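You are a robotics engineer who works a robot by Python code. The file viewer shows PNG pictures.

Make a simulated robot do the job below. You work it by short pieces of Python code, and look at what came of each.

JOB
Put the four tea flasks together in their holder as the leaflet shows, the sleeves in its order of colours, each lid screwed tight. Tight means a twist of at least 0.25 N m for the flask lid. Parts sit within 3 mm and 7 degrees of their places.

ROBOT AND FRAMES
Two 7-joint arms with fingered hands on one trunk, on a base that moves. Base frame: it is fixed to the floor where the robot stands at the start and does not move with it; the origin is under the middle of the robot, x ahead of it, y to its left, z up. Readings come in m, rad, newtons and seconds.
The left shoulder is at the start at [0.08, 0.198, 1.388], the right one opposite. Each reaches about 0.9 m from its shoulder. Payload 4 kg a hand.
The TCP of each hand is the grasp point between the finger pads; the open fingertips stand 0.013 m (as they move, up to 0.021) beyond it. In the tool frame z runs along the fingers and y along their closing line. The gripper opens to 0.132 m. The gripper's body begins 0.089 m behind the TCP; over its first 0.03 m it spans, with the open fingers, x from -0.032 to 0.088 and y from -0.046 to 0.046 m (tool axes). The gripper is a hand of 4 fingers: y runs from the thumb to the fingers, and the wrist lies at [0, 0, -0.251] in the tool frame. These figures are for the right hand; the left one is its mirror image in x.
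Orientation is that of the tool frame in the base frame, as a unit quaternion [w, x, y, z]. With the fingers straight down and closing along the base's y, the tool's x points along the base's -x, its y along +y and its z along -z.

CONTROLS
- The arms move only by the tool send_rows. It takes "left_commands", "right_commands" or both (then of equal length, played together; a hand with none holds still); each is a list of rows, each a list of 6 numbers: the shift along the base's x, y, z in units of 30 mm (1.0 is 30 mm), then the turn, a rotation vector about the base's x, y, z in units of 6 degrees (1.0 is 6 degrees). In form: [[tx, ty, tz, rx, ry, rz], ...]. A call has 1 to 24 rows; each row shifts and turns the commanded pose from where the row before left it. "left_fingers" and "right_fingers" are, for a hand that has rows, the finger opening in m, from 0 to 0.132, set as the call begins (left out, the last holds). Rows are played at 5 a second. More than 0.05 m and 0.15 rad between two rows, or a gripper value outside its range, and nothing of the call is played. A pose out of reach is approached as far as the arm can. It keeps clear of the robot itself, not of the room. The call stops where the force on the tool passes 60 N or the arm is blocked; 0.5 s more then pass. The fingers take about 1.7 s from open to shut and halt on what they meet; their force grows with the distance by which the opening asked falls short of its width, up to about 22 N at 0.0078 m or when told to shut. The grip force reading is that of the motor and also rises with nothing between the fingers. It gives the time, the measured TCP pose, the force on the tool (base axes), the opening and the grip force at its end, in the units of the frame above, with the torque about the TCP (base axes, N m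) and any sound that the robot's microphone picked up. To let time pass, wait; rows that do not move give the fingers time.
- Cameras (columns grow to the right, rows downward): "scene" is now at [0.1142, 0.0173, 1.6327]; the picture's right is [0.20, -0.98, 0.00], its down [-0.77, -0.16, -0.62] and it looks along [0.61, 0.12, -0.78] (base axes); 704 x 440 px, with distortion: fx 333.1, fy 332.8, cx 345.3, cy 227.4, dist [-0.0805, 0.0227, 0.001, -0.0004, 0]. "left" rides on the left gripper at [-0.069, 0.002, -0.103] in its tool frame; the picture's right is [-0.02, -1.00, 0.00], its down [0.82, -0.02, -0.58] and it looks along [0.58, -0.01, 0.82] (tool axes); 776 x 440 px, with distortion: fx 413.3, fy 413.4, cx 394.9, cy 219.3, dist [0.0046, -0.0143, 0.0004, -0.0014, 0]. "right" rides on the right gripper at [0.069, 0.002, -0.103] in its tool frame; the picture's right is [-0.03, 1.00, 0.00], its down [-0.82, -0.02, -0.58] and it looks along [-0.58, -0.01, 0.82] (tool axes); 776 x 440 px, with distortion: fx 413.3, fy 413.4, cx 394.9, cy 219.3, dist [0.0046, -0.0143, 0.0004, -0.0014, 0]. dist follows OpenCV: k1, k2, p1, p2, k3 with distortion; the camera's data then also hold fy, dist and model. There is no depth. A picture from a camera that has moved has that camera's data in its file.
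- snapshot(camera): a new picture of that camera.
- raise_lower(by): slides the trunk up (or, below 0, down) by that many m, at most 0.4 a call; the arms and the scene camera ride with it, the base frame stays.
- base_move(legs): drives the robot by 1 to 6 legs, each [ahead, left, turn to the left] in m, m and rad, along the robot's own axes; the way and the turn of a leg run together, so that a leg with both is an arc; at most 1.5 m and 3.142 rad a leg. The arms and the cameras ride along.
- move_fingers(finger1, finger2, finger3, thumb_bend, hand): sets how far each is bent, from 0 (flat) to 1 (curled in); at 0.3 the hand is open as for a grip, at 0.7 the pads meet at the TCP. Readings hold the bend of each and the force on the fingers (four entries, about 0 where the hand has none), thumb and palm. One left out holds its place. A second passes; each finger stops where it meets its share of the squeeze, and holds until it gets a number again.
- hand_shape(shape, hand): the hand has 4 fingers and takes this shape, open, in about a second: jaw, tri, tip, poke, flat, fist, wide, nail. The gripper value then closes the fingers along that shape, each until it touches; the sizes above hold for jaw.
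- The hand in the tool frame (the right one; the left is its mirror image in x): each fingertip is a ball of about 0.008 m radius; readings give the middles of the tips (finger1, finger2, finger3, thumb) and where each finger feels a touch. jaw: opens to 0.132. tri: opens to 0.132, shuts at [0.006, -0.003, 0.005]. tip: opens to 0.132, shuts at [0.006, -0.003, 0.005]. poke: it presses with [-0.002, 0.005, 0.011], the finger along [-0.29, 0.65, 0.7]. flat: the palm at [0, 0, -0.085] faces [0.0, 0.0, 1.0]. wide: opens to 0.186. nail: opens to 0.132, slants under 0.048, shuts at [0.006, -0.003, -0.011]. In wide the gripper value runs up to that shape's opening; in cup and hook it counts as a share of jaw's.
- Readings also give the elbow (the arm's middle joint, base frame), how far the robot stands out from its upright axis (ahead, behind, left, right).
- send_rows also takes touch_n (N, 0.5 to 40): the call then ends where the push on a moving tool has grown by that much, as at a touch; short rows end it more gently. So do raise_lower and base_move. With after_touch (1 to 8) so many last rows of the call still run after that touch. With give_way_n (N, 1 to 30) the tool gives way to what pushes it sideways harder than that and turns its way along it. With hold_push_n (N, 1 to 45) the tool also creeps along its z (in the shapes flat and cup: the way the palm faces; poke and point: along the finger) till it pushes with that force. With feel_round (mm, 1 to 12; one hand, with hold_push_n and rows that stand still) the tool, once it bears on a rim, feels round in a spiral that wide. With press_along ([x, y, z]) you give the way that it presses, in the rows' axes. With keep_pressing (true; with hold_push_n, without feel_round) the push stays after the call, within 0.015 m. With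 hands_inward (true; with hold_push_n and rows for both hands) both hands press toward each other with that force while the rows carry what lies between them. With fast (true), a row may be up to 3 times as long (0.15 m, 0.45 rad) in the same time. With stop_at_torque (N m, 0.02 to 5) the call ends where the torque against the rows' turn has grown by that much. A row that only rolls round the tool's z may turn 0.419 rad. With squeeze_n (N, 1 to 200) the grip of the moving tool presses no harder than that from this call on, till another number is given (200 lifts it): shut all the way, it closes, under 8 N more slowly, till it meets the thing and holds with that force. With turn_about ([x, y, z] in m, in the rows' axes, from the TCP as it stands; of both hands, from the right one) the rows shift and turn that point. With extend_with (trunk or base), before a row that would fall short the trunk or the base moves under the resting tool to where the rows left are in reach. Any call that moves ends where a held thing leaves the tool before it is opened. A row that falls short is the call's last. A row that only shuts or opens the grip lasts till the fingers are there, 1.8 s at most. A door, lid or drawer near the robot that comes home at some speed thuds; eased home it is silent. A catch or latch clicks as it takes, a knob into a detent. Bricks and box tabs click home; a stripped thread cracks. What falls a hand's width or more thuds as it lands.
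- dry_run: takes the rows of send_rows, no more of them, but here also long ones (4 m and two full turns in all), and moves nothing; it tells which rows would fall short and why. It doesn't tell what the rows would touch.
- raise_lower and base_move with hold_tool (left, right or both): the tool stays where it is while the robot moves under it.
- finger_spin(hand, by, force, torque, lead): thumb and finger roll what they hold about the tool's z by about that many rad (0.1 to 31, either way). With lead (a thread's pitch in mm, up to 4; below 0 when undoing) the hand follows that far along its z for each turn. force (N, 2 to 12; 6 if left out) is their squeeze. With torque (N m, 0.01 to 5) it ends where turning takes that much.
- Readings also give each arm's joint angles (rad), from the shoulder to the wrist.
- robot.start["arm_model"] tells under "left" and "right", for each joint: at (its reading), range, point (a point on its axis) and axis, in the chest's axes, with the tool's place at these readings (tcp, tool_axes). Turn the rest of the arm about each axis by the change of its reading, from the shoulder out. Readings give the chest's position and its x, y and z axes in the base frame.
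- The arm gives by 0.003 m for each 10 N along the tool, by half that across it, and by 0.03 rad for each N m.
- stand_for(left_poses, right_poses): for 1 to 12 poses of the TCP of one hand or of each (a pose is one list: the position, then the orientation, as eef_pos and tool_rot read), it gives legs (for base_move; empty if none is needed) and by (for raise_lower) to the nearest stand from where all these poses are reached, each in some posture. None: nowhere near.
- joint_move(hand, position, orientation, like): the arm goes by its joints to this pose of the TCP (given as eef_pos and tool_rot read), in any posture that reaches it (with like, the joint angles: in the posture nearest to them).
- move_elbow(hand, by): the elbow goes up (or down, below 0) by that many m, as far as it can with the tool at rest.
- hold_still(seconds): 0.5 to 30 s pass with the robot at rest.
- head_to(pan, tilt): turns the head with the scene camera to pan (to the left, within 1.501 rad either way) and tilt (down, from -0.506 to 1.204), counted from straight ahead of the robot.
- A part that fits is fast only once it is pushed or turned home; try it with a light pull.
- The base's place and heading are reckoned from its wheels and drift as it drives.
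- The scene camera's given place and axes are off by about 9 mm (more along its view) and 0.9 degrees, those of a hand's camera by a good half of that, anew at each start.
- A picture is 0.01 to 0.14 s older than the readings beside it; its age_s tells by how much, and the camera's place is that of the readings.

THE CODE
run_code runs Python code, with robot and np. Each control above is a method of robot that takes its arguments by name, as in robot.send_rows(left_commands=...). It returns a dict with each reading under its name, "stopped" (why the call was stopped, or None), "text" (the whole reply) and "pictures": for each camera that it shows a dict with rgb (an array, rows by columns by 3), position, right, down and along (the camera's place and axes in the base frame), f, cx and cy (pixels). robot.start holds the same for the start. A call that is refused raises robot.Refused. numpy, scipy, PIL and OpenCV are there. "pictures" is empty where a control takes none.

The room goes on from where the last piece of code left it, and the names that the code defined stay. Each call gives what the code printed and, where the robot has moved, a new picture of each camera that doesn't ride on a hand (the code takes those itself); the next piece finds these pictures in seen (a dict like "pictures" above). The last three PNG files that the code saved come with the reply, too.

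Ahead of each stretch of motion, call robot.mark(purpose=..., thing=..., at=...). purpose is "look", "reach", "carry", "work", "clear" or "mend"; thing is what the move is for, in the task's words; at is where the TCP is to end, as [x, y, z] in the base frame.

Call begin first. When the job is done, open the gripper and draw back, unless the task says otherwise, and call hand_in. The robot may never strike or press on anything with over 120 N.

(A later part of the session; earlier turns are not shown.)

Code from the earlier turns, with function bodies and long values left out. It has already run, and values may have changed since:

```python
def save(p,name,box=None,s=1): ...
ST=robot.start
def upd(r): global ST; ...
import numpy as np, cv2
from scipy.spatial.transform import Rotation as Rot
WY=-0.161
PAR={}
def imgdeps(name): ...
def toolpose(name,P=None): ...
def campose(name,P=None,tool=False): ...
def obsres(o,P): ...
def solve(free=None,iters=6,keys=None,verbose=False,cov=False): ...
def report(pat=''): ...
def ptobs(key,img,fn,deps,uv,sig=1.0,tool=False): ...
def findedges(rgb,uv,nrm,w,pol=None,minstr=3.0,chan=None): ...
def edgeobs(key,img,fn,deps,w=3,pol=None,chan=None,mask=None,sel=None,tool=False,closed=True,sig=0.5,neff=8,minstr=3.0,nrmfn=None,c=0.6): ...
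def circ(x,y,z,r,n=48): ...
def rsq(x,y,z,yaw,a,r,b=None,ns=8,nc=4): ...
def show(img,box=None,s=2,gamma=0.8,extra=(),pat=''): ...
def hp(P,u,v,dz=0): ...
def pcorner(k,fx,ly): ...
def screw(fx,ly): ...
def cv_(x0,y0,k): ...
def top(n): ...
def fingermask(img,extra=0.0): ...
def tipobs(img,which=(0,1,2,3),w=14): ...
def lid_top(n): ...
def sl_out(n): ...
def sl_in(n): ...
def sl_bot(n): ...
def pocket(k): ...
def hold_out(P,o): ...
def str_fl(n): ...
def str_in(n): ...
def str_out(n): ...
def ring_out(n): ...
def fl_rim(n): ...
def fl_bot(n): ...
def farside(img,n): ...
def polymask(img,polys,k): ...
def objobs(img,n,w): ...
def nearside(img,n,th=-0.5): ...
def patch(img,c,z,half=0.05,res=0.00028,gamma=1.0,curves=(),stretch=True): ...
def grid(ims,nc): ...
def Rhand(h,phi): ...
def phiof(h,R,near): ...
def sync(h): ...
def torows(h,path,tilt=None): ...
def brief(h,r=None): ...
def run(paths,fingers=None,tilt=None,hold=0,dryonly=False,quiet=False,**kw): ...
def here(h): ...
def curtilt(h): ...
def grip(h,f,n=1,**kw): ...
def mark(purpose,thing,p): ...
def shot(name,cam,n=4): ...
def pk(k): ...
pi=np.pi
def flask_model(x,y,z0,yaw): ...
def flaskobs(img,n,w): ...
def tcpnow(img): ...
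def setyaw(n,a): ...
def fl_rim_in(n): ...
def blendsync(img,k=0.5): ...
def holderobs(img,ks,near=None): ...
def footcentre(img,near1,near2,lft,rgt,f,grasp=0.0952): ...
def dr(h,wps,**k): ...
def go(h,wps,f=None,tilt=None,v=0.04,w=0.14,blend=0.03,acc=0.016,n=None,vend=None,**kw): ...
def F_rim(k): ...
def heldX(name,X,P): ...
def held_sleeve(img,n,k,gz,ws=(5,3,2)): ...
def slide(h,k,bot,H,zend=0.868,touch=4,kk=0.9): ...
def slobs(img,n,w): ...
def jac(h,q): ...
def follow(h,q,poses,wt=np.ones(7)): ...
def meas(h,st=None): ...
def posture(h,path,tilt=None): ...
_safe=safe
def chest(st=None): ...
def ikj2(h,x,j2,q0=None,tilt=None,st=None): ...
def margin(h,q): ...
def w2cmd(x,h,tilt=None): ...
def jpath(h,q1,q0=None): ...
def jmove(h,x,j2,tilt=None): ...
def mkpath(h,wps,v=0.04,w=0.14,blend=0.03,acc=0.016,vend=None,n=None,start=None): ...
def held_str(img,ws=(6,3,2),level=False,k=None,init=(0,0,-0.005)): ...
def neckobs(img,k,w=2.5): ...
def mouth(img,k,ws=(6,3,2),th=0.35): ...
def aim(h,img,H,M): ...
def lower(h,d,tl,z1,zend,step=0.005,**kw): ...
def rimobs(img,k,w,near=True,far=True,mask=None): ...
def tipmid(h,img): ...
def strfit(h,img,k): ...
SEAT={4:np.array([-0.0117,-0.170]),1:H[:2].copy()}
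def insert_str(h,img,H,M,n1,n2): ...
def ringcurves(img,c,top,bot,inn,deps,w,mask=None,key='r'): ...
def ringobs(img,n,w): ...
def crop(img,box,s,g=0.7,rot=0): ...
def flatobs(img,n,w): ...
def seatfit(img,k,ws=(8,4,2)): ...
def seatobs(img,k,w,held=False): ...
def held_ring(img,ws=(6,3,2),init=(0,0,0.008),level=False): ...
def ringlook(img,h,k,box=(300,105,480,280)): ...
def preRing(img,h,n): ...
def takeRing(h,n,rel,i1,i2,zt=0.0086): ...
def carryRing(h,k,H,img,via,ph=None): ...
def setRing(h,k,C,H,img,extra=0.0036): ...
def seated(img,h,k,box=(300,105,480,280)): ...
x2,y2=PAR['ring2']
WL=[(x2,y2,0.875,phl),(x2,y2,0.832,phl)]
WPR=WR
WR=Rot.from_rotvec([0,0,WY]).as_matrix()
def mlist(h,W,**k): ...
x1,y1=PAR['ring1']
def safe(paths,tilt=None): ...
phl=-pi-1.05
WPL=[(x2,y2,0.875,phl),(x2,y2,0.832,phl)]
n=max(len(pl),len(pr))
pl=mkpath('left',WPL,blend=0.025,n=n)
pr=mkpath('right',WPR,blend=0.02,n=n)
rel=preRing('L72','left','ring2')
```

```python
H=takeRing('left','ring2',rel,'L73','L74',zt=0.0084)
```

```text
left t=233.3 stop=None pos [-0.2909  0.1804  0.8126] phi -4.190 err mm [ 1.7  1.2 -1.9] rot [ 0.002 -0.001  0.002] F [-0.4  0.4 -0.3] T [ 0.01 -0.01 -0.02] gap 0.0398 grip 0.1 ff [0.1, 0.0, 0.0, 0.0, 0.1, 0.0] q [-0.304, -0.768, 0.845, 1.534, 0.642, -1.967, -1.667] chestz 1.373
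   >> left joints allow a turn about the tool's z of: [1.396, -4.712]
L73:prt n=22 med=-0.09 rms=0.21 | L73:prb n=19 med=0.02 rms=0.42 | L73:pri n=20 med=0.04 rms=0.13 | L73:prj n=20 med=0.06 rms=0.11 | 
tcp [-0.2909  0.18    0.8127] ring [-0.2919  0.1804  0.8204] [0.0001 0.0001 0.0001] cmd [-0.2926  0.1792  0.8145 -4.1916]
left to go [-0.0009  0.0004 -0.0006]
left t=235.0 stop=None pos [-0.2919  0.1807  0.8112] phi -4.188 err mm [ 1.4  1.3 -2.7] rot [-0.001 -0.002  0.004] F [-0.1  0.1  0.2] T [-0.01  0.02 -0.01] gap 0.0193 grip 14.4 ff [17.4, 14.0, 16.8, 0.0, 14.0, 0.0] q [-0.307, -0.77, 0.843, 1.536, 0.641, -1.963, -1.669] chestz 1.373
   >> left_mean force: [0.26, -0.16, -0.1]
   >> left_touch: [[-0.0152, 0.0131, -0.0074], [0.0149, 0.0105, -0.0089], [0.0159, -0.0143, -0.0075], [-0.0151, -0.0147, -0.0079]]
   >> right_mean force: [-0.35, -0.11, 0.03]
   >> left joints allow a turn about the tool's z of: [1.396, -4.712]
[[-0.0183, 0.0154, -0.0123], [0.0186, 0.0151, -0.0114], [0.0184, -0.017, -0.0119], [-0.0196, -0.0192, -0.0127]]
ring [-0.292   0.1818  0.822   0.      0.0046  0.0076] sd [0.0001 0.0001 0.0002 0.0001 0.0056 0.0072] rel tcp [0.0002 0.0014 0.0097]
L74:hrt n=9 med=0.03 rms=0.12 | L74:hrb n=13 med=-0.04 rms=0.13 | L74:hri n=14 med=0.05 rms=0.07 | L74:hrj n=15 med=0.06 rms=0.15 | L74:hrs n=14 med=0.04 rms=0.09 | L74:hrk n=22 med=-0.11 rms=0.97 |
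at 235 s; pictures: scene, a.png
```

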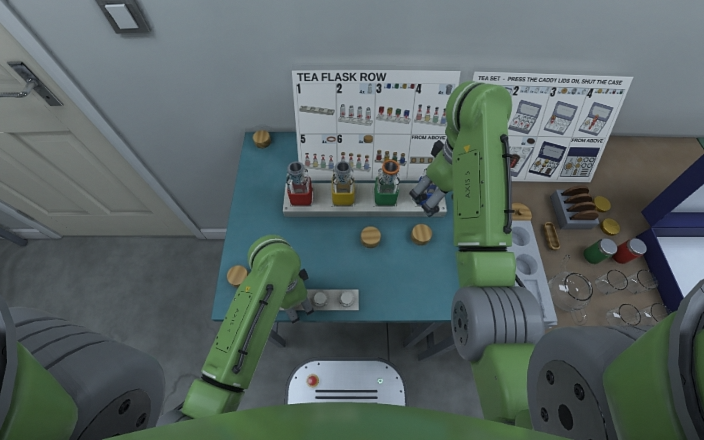

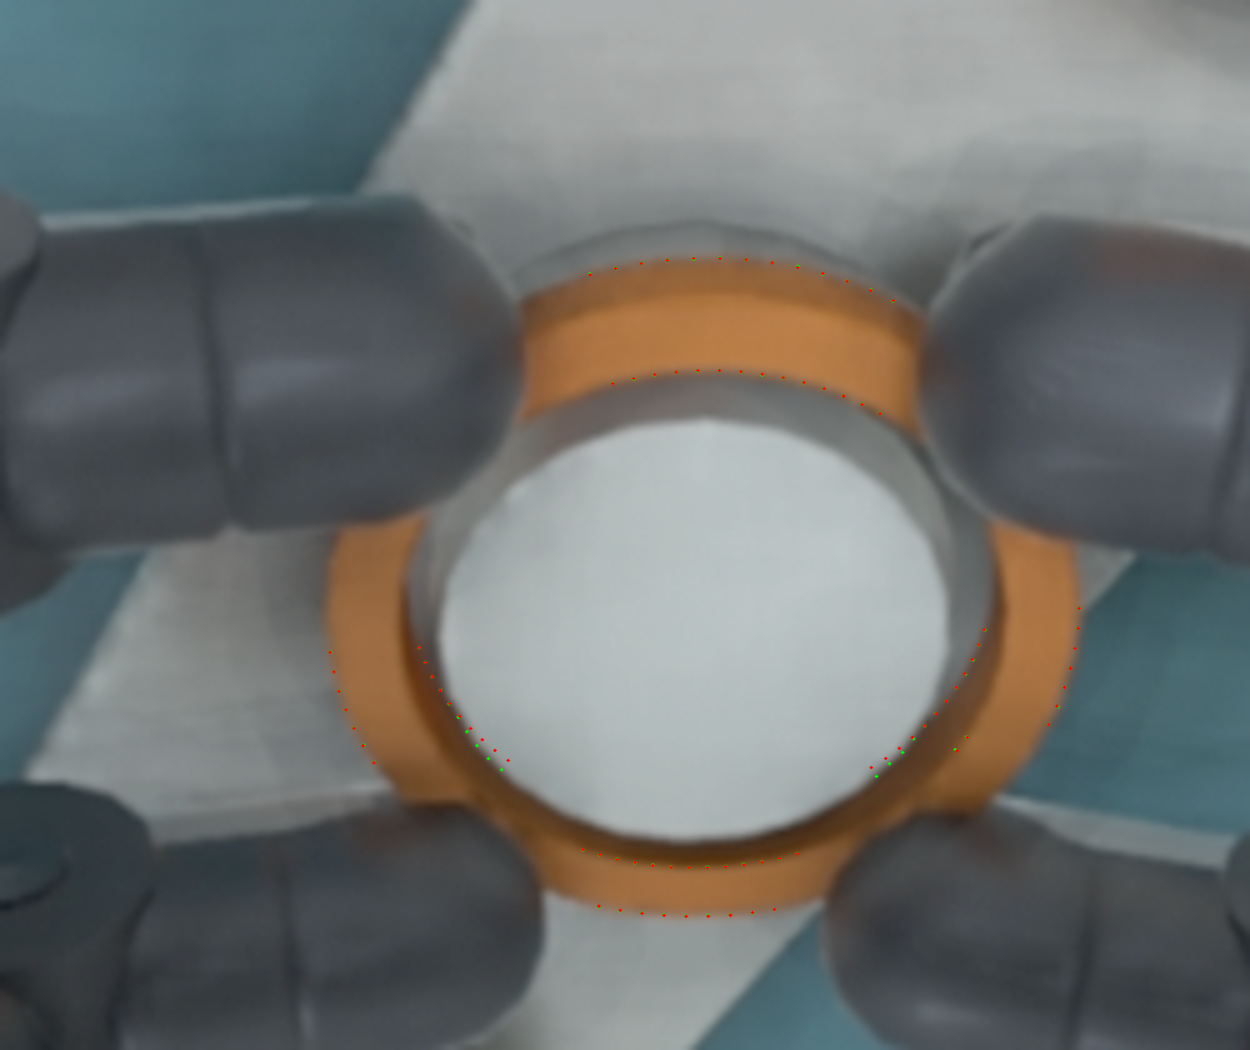

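```python
blendsync('L74',0.6)
r=carryRing('left',2,H,'L74',(-0.075,0.025))
def ringlook(img,h,k,box=None):
    box=box or ((300,105,480,280) if h=='right' else (320,100,500,275))
    shot(img,h); print(toolpose(img)[0]); H=held_ring(img); C=seatfit(img,k); print('offset mm',(C-H[:3]+[0,0,0.0047])*1e3)
    save(show(img,box,7,0.6,pat=img+':'),'a.png'); return C,H
C,H=ringlook('L75','left',2)
```

```text
tcp [-0.2922  0.1804  0.8123] dev mm [ 1.1  0.9 -1.6]
left t=238.7 stop=None pos [-0.0125  0.0576  0.9661] phi -4.188 err mm [-0.1 -1.6 -0.2] rot [ 0.002 -0.001  0.002] F [-0.3 -0.6 -0.3] T [ 0.01 -0.02  0.02] gap 0.019 grip 5.3 ff [10.0, 6.7, 10.7, 0.1, 5.8, 0.0] q [-0.365, 0.41, 0.766, 0.623, 0.81, -2.255, -1.44] chestz 1.372
   >> left_touch: [[-0.0147, 0.0125, -0.0077], [0.0139, 0.0128, -0.0074], [0.0149, -0.0131, -0.0056], [-0.0144, -0.0146, -0.0063]]
   >> left joints allow a turn about the tool's z of: [1.745, -4.538]
[-0.0127  0.0575  0.9664]
ring [-0.0126  0.0588  0.9747  0.     -0.009   0.0127] sd [0.0001 0.0001 0.0002 0.0001 0.0058 0.0081] rel tcp [0.0001 0.0013 0.0083]
L75:hrt n=10 med=0.11 rms=0.18 | L75:hrb n=13 med=-0.14 rms=0.21 | L75:hri n=14 med=0.12 rms=0.19 | L75:hrj n=19 med=0.01 rms=0.16 | L75:hrs n=14 med=0.08 rms=0.19 | L75:hrk n=44 med=-0.64 rms=0.62 | 
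collar [-0.0125  0.0609  0.9642] [0.0003 0.0005 0.0007]
L75:ci n=57 med=-0.12 rms=0.59 | L75:cf n=16 med=0.08 rms=0.17 | 
offset mm [ 0.1594  2.1993 -5.7571]
at 239 s; pictures: scene, a.png
```

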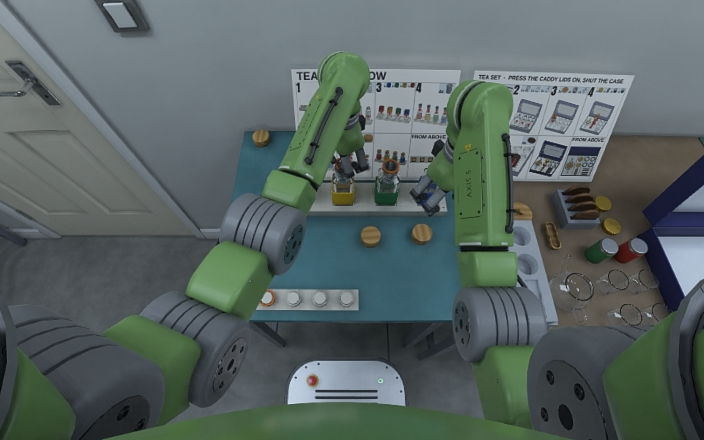

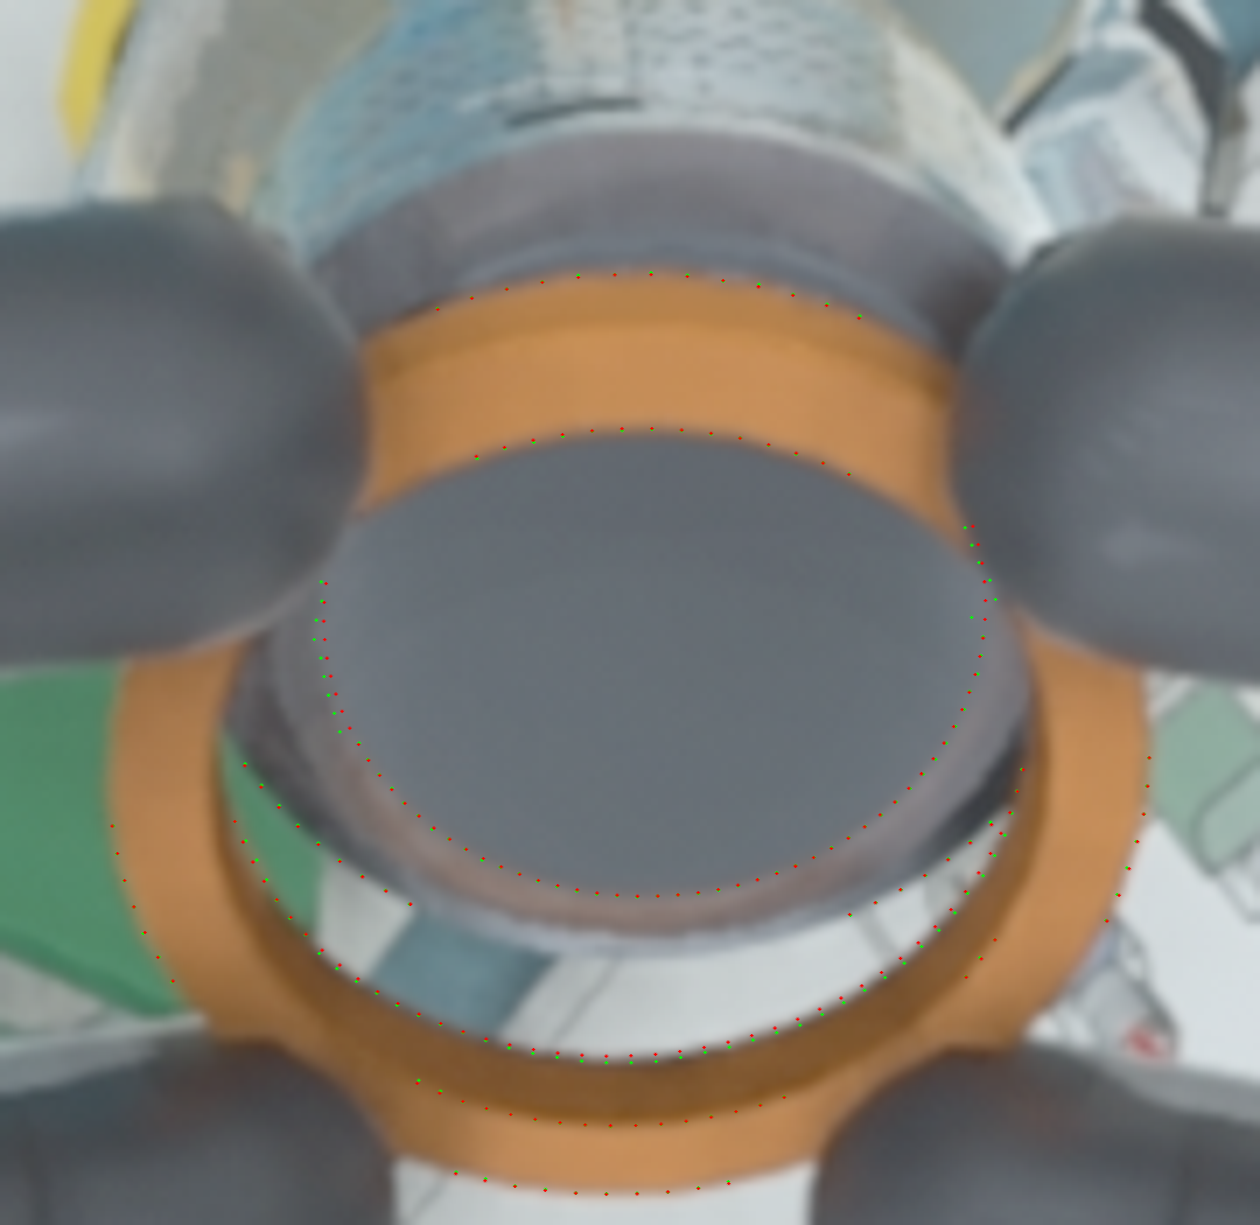

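```python
C,H=setRing('left',2,C,H,'L76')
```

```text
left t=240.6 stop=None pos [-0.0123  0.06    0.9575] phi -4.188 err mm [-0.1 -1.5  0.6] rot [ 0.003 -0.004  0.002] F [0.1 0.  1.7] T [ 0.06 -0.05  0.  ] gap 0.0195 grip 4.6 ff [10.2, 7.3, 9.9, 0.0, 4.8, 0.0] q [-0.361, 0.41, 0.742, 0.63, 0.789, -2.225, -1.463] chestz 1.372
   >> left_touch: [[-0.0154, 0.013, -0.0068], [0.014, 0.012, -0.007], [0.0152, -0.0129, -0.0071], [-0.0148, -0.0146, -0.0075]]
   >> left joints allow a turn about the tool's z of: [1.571, -4.538]
[-0.0117  0.0599  0.9572]
ring [-0.0116  0.0612  0.9655  0.     -0.0079  0.0111] sd [0.0001 0.0001 0.0002 0.0001 0.0056 0.0082] rel tcp [0.     0.0013 0.0083]
L76:hrt n=10 med=0.09 rms=0.17 | L76:hrb n=13 med=0.05 rms=0.13 | L76:hri n=14 med=-0.05 rms=0.11 | L76:hrj n=19 med=-0.07 rms=0.10 | L76:hrs n=14 med=-0.03 rms=0.14 | L76:hrk n=6 med=-0.14 rms=0.56 | 
collar [-0.0112  0.0602  0.9636] [0.0001 0.0002 0.0004]
L76:ci n=57 med=0.02 rms=0.48 | L76:co n=3 med=0.32 rms=0.69 | 
offset mm [ 0.3942 -0.9672  2.7607]
at 241 s; pictures: scene, a.png
```

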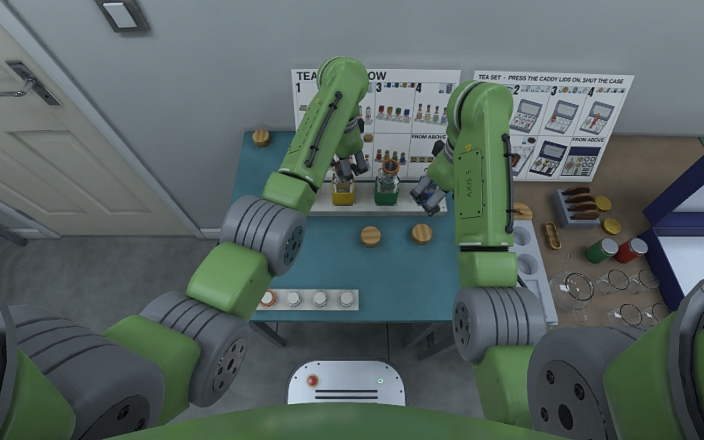

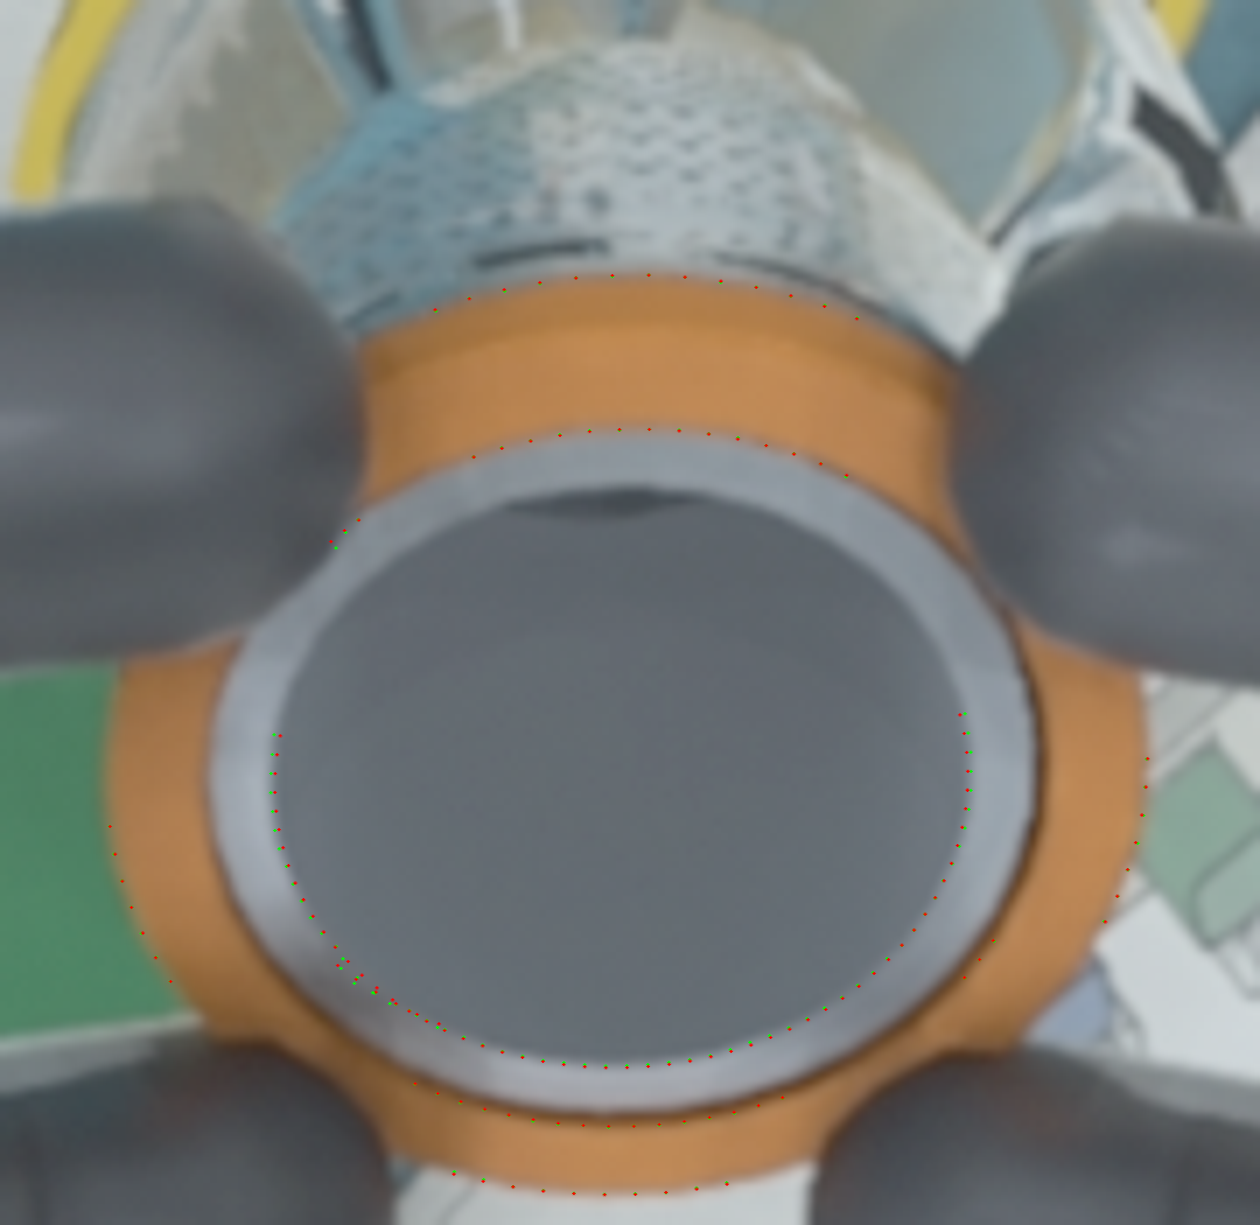

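```python
h0=here('left'); mark('clear','ring for flask 2',h0[:3])
r=grip('left',0.040)
H=seated('L77','left',2,box=(320,100,500,275)); save(show('L77',(320,100,500,275),4,0.6,pat='L77:'),'b.png')
if abs(H[2]-0.9652)<0.0015 and np.abs(H[4:]).max()<0.04:
    blendsync('L77',0.6); h0=here('left'); ph1=-pi-1.5
    W_=[(h0[0],h0[1],0.995,h0[3]),(h0[0]-0.09,h0[1]+0.05,0.99,h0[3]-0.1),(x1,y1,0.87,ph1),(x1,y1,0.832,ph1)]
    mlist('left',W_,blend=[0.02,0.05,0.025])
    mark('reach','ring for flask 1',(x1,y1,0.812))
    r=go('left',W_,blend=[0.02,0.05,0.025])
    rel=preRing('L78','left','ring1'); print(rel)
```

```text
left t=242.2 stop=None pos [-0.0126  0.0598  0.957 ] phi -4.188 err mm [-0.4 -1.6  0.1] rot [-0.001 -0.002  0.002] F [-0.2 -0.   0.4] T [ 0.01 -0.03 -0.04] gap 0.0402 grip 0.0 ff [0.0, 0.1, 0.1, 0.1, 0.0, 0.0] q [-0.361, 0.408, 0.742, 0.63, 0.789, -2.225, -1.463] chestz 1.372
   >> left_mean force: [-0.01, 0.06, 0.43]
   >> right_mean force: [-0.06, -0.07, 0.0]
   >> left joints allow a turn about the tool's z of: [1.571, -4.538]
ring [-0.0125  0.0613  0.9652  0.     -0.0004  0.0048] sd [0.0001 0.0001 0.0002 0.0001 0.0059 0.006 ] rel tcp [-0.0001  0.0012  0.0088]
L77:hrt n=43 med=0.08 rms=0.16 | L77:hrb n=36 med=0.06 rms=0.32 | L77:hri n=42 med=0.00 rms=0.14 | L77:hrj n=39 med=-0.02 rms=0.14 | L77:hrs n=14 med=-0.04 rms=0.12 | 
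collar [-0.0126  0.061   0.9642] ring top over collar top mm [0.1104 0.2338 1.0441]
L77:ci n=96 med=0.02 rms=0.08 | 
tcp [-0.0124  0.06    0.9565] dev mm [-0.2 -1.4 -0.5]
n 17 min -0.0039 at [-0.206  0.184  0.924 -4.482] [-0.21 -0.62  1.15  1.37] end 0.0023 [-0.03 -0.76  0.76  1.7   0.71 -2.09 -2.33]
left t=246.0 stop=None pos [-0.2903  0.2446  0.8312] phi -4.646 err mm [ 1.4  0.5 -0.8] rot [-0.009  0.002 -0.004] F [-0.5 -0.6  0.6] T [ 0.02 -0.03 -0.03] gap 0.0402 grip 0.0 ff [0.0, 0.0, 0.1, 0.1, 0.1, 0.0] q [-0.021, -0.773, 0.791, 1.682, 0.723, -2.1, -2.335] chestz 1.3674
   >> left joints allow a turn about the tool's z of: [0.698, -5.411]
L78:prt n=21 med=0.06 rms=0.11 | L78:prb n=19 med=-0.02 rms=0.49 | L78:pri n=21 med=-0.01 rms=0.10 | L78:prj n=19 med=-0.06 rms=0.10 | 
tcp [-0.2908  0.2447  0.8315] ring [-0.2921  0.2439  0.821 ] [0.0001 0.0001 0.0002] cmd [-0.2917  0.2441  0.832  -4.6416]
[-0.0012 -0.0007 -0.0105]
at 246 s; pictures: scene, b.png, a.png
```

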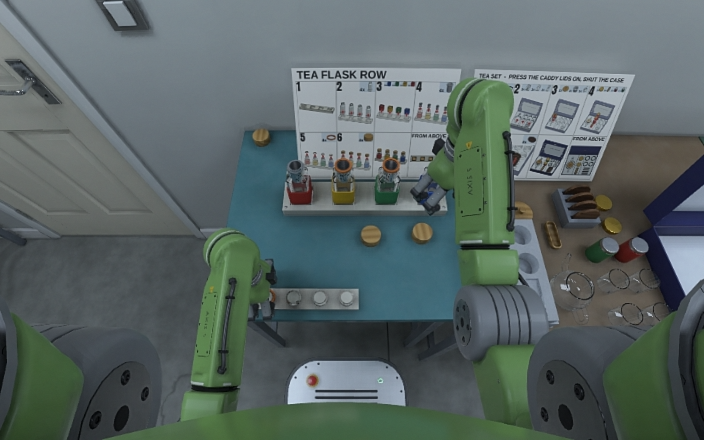

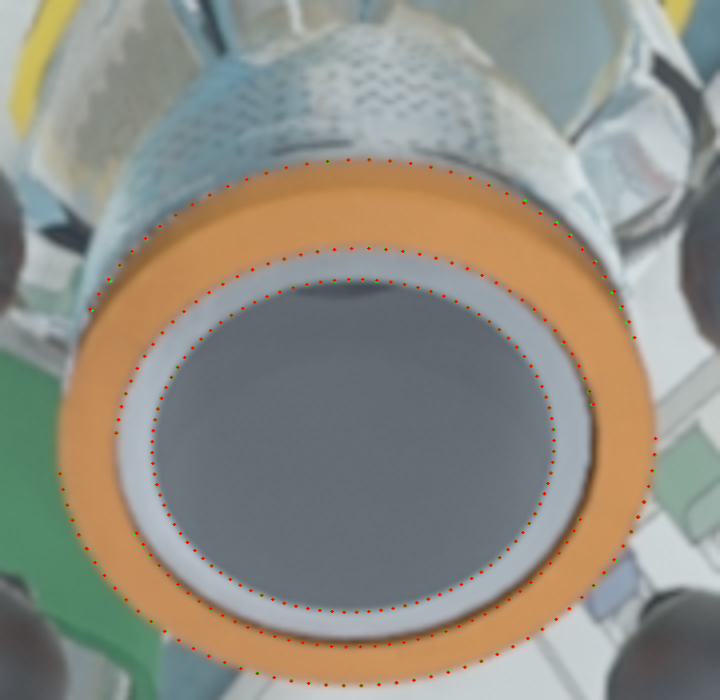

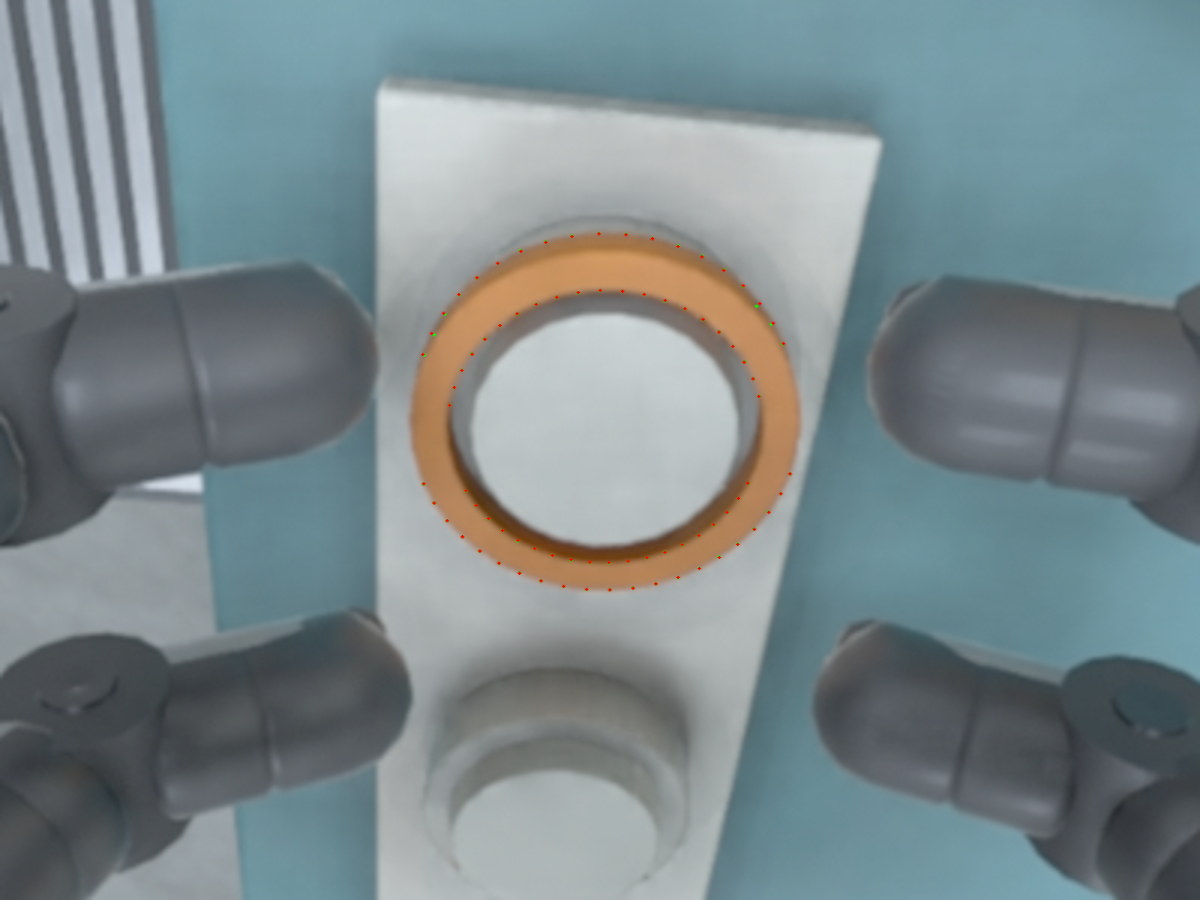

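```python
H=takeRing('left','ring1',rel,'L79','L80',zt=0.0083)
```

```text
left t=246.9 stop=None pos [-0.2913  0.2441  0.8128] phi -4.646 err mm [ 1.7  0.8 -0.4] rot [-0.008 -0.001 -0.004] F [-0.9 -0.5  0.4] T [-0.03 -0.   -0.03] gap 0.0402 grip 0.1 ff [0.1, 0.0, 0.0, 0.0, 0.1, 0.0] q [-0.03, -0.749, 0.745, 1.658, 0.684, -2.028, -2.367] chestz 1.3674
   >> left joints allow a turn about the tool's z of: [0.698, -5.411]
L79:prt n=21 med=-0.01 rms=0.11 | L79:prb n=19 med=-0.12 rms=0.68 | L79:pri n=21 med=0.06 rms=0.14 | L79:prj n=19 med=0.00 rms=0.07 | 
tcp [-0.2913  0.2437  0.8128] ring [-0.292   0.2451  0.8201] [0.     0.0001 0.0001] cmd [-0.293   0.2434  0.8132 -4.6416]
left to go [-0.0007  0.0014 -0.001 ]
left t=248.0 stop=None pos [-0.2938  0.2437  0.8139] phi -4.646 err mm [-0.4 -0.6  1.6] rot [-0.008 -0.001 -0.004] F [-0.5  0.5  1.1] T [-0.    0.03 -0.02] gap 0.0236 grip 4.9 ff [2.3, 2.7, 2.0, 0.1, 1.9, 0.1] q [-0.024, -0.754, 0.744, 1.662, 0.682, -2.026, -2.372] chestz 1.3674
   >> left_mean force: [-0.41, 0.09, 0.26]
   >> left_touch: [[-0.0138, 0.0155, -0.0045], [0.014, 0.0134, -0.004], [0.014, -0.0137, -0.0045], [-0.0145, -0.0153, -0.0045]]
   >> right_mean force: [0.26, 0.03, 0.05]
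   >> left joints allow a turn about the tool's z of: [0.698, -5.411]
[[-0.018, 0.0186, -0.0107], [0.0187, 0.0172, -0.0095], [0.018, -0.0194, -0.011], [-0.0195, -0.021, -0.011]]
ring [-0.2937  0.2454  0.8213  0.      0.0057  0.0029] sd [0.0001 0.0001 0.0002 0.0001 0.0051 0.0069] rel tcp [0.0004 0.0011 0.0079]
L80:hrt n=13 med=0.04 rms=0.08 | L80:hrb n=17 med=-0.13 rms=0.16 | L80:hri n=19 med=0.10 rms=0.17 | L80:hrj n=28 med=0.01 rms=0.08 | L80:hrs n=15 med=0.17 rms=0.21 | L80:hrk n=16 med=-0.28 rms=0.93 |
at 248 s; pictures: scene, a.png
```

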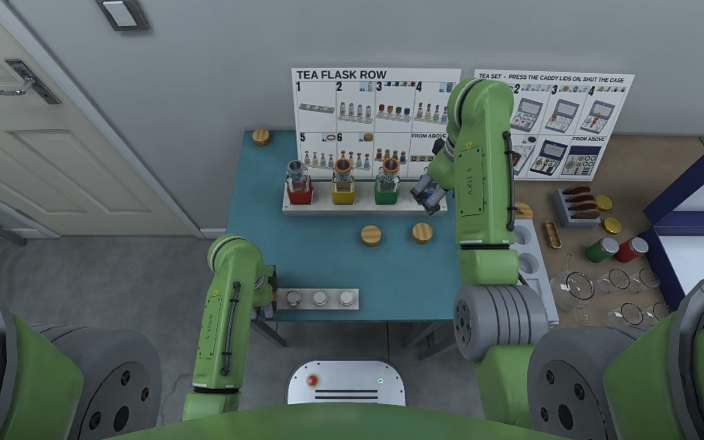

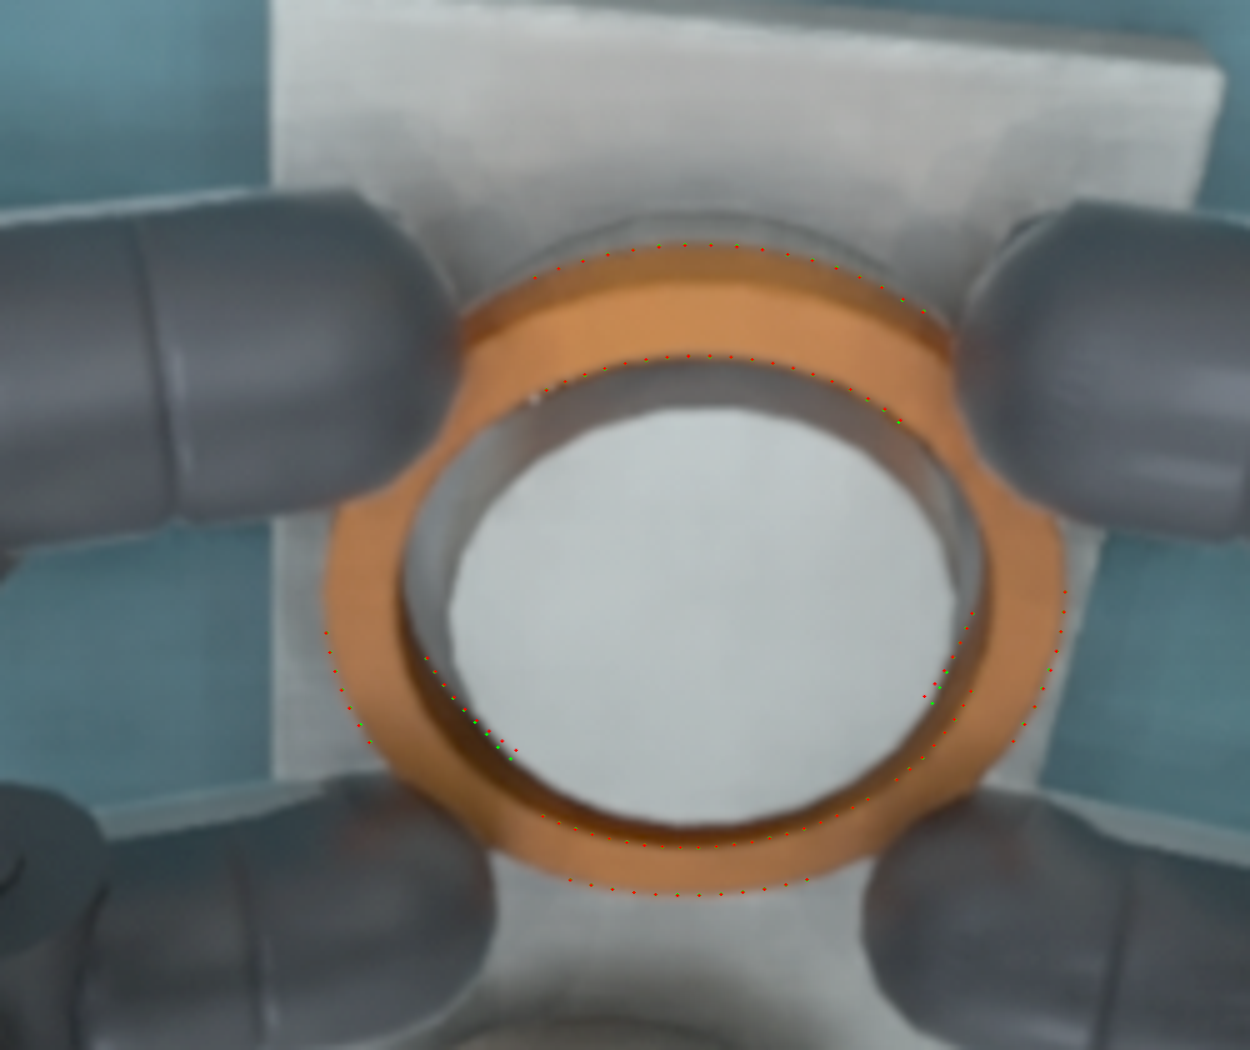

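```python
h0=here('left')
r=run({'left':np.array([h0+[0.0005,0,-0.0012,0]]*3)},{'left':0.0},squeeze_n=15); print(ST['left_fingertips'])
shot('L81','left'); H=held_ring('L81'); save(show('L81',(270,90,520,300),5,0.7),'a.png')
```

```text
left t=248.7 stop=None pos [-0.2924  0.2448  0.8129] phi -4.646 err mm [0.6 0.4 1.8] rot [-0.006 -0.001 -0.004] F [-2.5  0.3  4.5] T [ 0.06 -0.01  0.01] gap 0.0223 grip 14.5 ff [15.5, 13.0, 12.5, 0.0, 11.7, 0.0] q [-0.026, -0.75, 0.742, 1.66, 0.679, -2.023, -2.374] chestz 1.3665
   >> left_mean force: [-1.99, 0.09, 4.85]
   >> left_touch: [[-0.0142, 0.0135, -0.0041], [0.0137, 0.012, -0.004], [0.0142, -0.0147, -0.0043], [-0.0157, -0.0153, -0.0038]]
   >> right_mean force: [-0.22, 0.11, -0.18]
   >> left joints allow a turn about the tool's z of: [0.698, -5.411]
[[-0.018, 0.0186, -0.0107], [0.0181, 0.0176, -0.0107], [0.018, -0.0194, -0.011], [-0.0193, -0.0204, -0.0111]]
ring [-0.2925  0.2461  0.8209  0.      0.0046  0.0043] sd [0.0001 0.0001 0.0002 0.0001 0.005  0.0071] rel tcp [0.0007 0.0013 0.0083]
L81:hrt n=13 med=0.01 rms=0.08 | L81:hrb n=16 med=-0.09 rms=0.16 | L81:hri n=18 med=0.08 rms=0.16 | L81:hrj n=27 med=0.05 rms=0.11 | L81:hrs n=14 med=0.06 rms=0.17 | L81:hrk n=18 med=-0.51 rms=1.08 |
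at 249 s; pictures: scene, a.png
```

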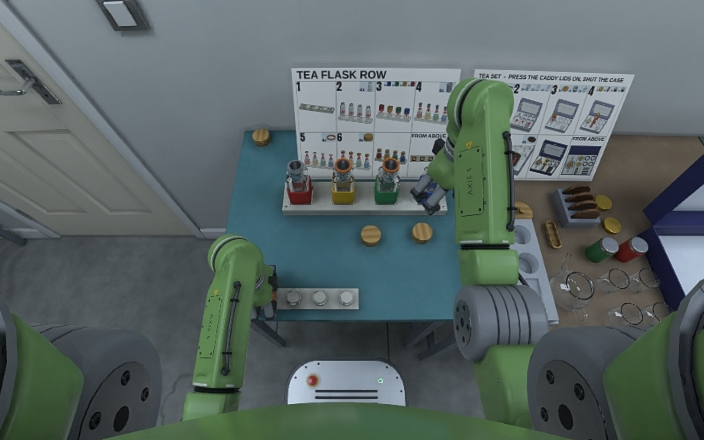

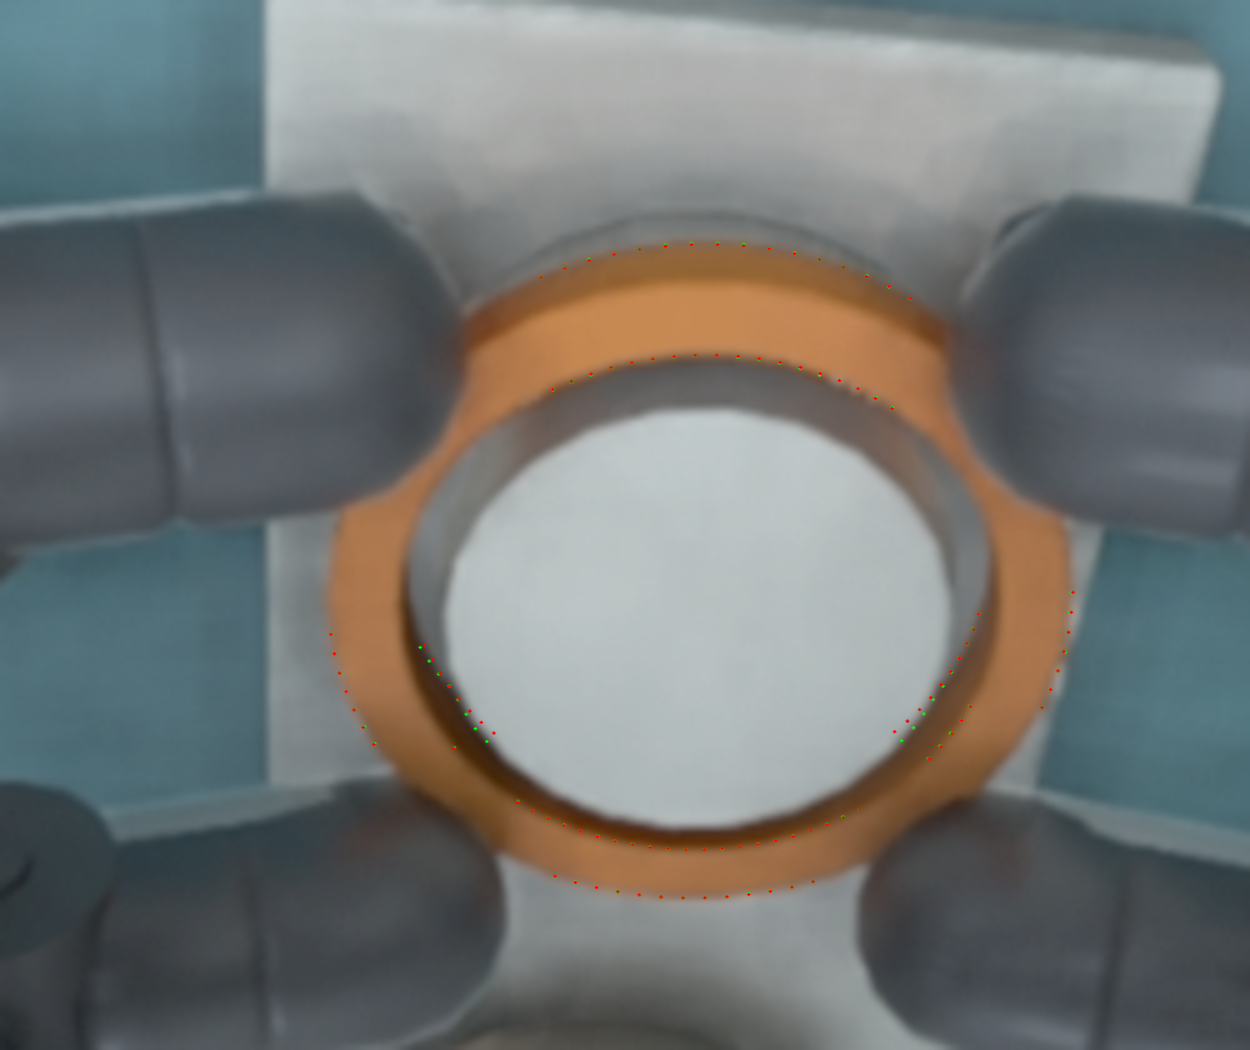

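```python
SEAT[1]=(-0.0117,0.1748)
r=carryRing('left',1,H,'L81',(-0.075,0.015))
C,H=ringlook('L82','left',1)
```

```text
left t=252.2 stop=None pos [-0.0108  0.1732  0.9689] phi -4.647 err mm [ 1.6 -0.3  1.2] rot [-0.004  0.001 -0.005] F [-0.9  0.1 -0.6] T [-0.04 -0.01  0.03] gap 0.0218 grip 14.6 ff [16.3, 14.9, 16.8, 0.0, 14.2, 0.0] q [-0.148, 0.26, 0.86, 0.754, 0.908, -2.388, -2.023] chestz 1.3661
   >> left_touch: [[-0.0139, 0.0137, -0.0051], [0.0142, 0.0118, -0.0043], [0.0147, -0.0146, -0.0036], [-0.0152, -0.0143, -0.0038]]
   >> left joints allow a turn about the tool's z of: [1.222, -5.236]
[-0.0109  0.1737  0.9687]
ring [-0.0099  0.175   0.9765  0.     -0.0166  0.0131] sd [0.0001 0.0001 0.0002 0.0001 0.0053 0.0072] rel tcp [0.001  0.0014 0.0077]
L82:hrt n=13 med=-0.06 rms=0.18 | L82:hrb n=17 med=-0.29 rms=0.33 | L82:hri n=19 med=0.30 rms=0.31 | L82:hrj n=30 med=0.13 rms=0.15 | L82:hrs n=12 med=0.14 rms=0.51 | L82:hrk n=18 med=-0.15 rms=0.40 | 
collar [-0.0115  0.1755  0.9648] [0.0001 0.0005 0.0007]
L82:ci n=52 med=-0.10 rms=0.33 | L82:cf n=4 med=0.08 rms=0.19 | 
offset mm [-1.6033  0.491  -6.9177]
at 252 s; pictures: scene, a.png
```

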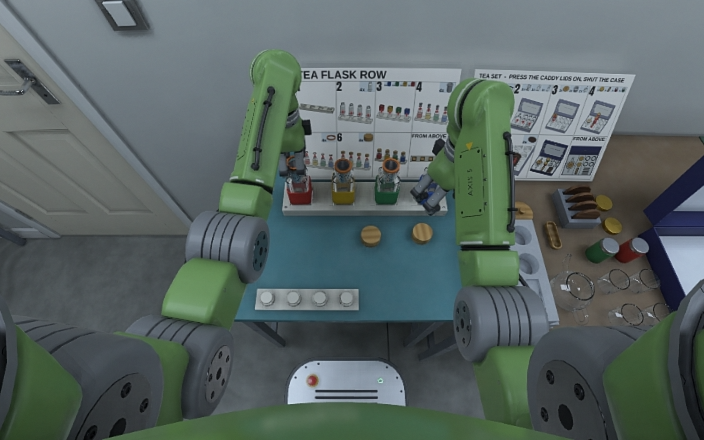

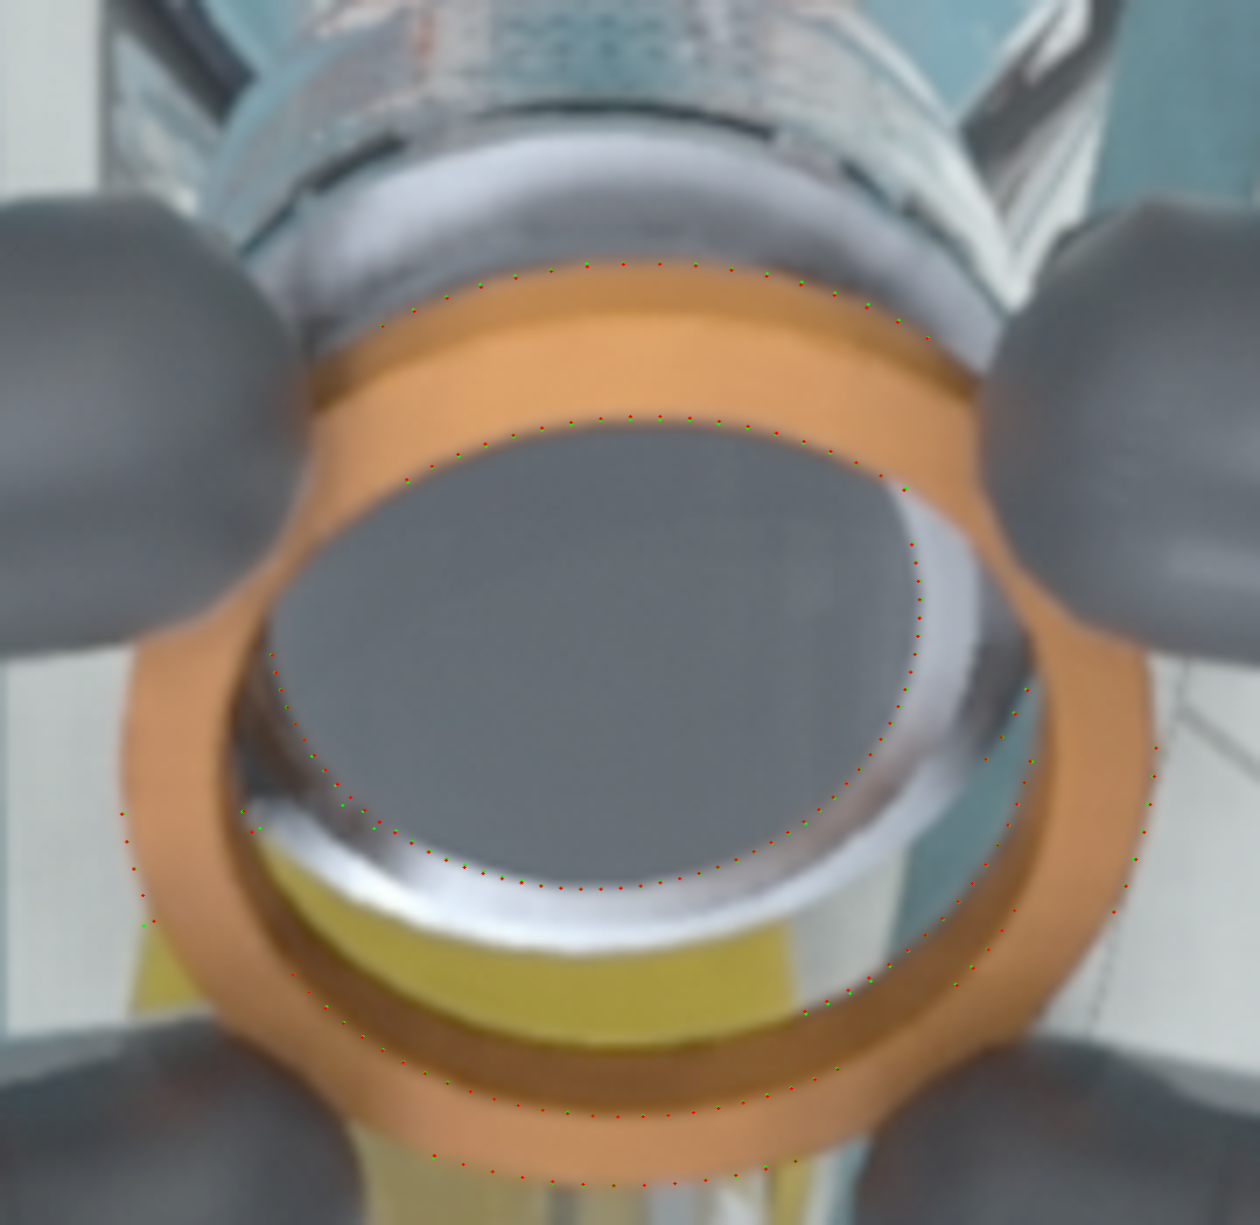

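```python
C2=C+[0,-0.00025,-0.0003]
C,H=setRing('left',1,C2,H,'L83')
```

```text
left t=254.1 stop=None pos [-0.0142  0.1734  0.9569] phi -4.646 err mm [-0.2 -0.3 -0. ] rot [-0.005 -0.003 -0.004] F [-0.1 -0.2  1.2] T [ 0.03 -0.05 -0.02] gap 0.0218 grip 15.3 ff [16.6, 15.0, 16.9, 0.0, 15.1, 0.0] q [-0.15, 0.253, 0.834, 0.77, 0.881, -2.351, -2.046] chestz 1.3662
   >> left_touch: [[-0.0138, 0.0142, -0.0045], [0.0141, 0.0118, -0.0035], [0.0146, -0.0138, -0.0039], [-0.0146, -0.0151, -0.0037]]
   >> left joints allow a turn about the tool's z of: [1.047, -5.236]
[-0.0134  0.1733  0.957 ]
ring [-0.0124  0.1747  0.9647  0.     -0.0171  0.0056] sd [0.0001 0.0001 0.0002 0.0001 0.0054 0.0087] rel tcp [0.0009 0.0014 0.0077]
L83:hrt n=12 med=-0.15 rms=0.39 | L83:hrb n=17 med=-0.11 rms=0.25 | L83:hri n=18 med=0.12 rms=0.16 | L83:hrj n=30 med=0.10 rms=0.13 | L83:hrs n=13 med=0.08 rms=0.47 | 
collar [-0.0116  0.1779  0.9692] [0.0002 0.0006 0.0007]
L83:ci n=36 med=-0.39 rms=1.34 | 
offset mm [0.8024 3.2425 9.2446]
at 254 s; pictures: scene, a.png
```

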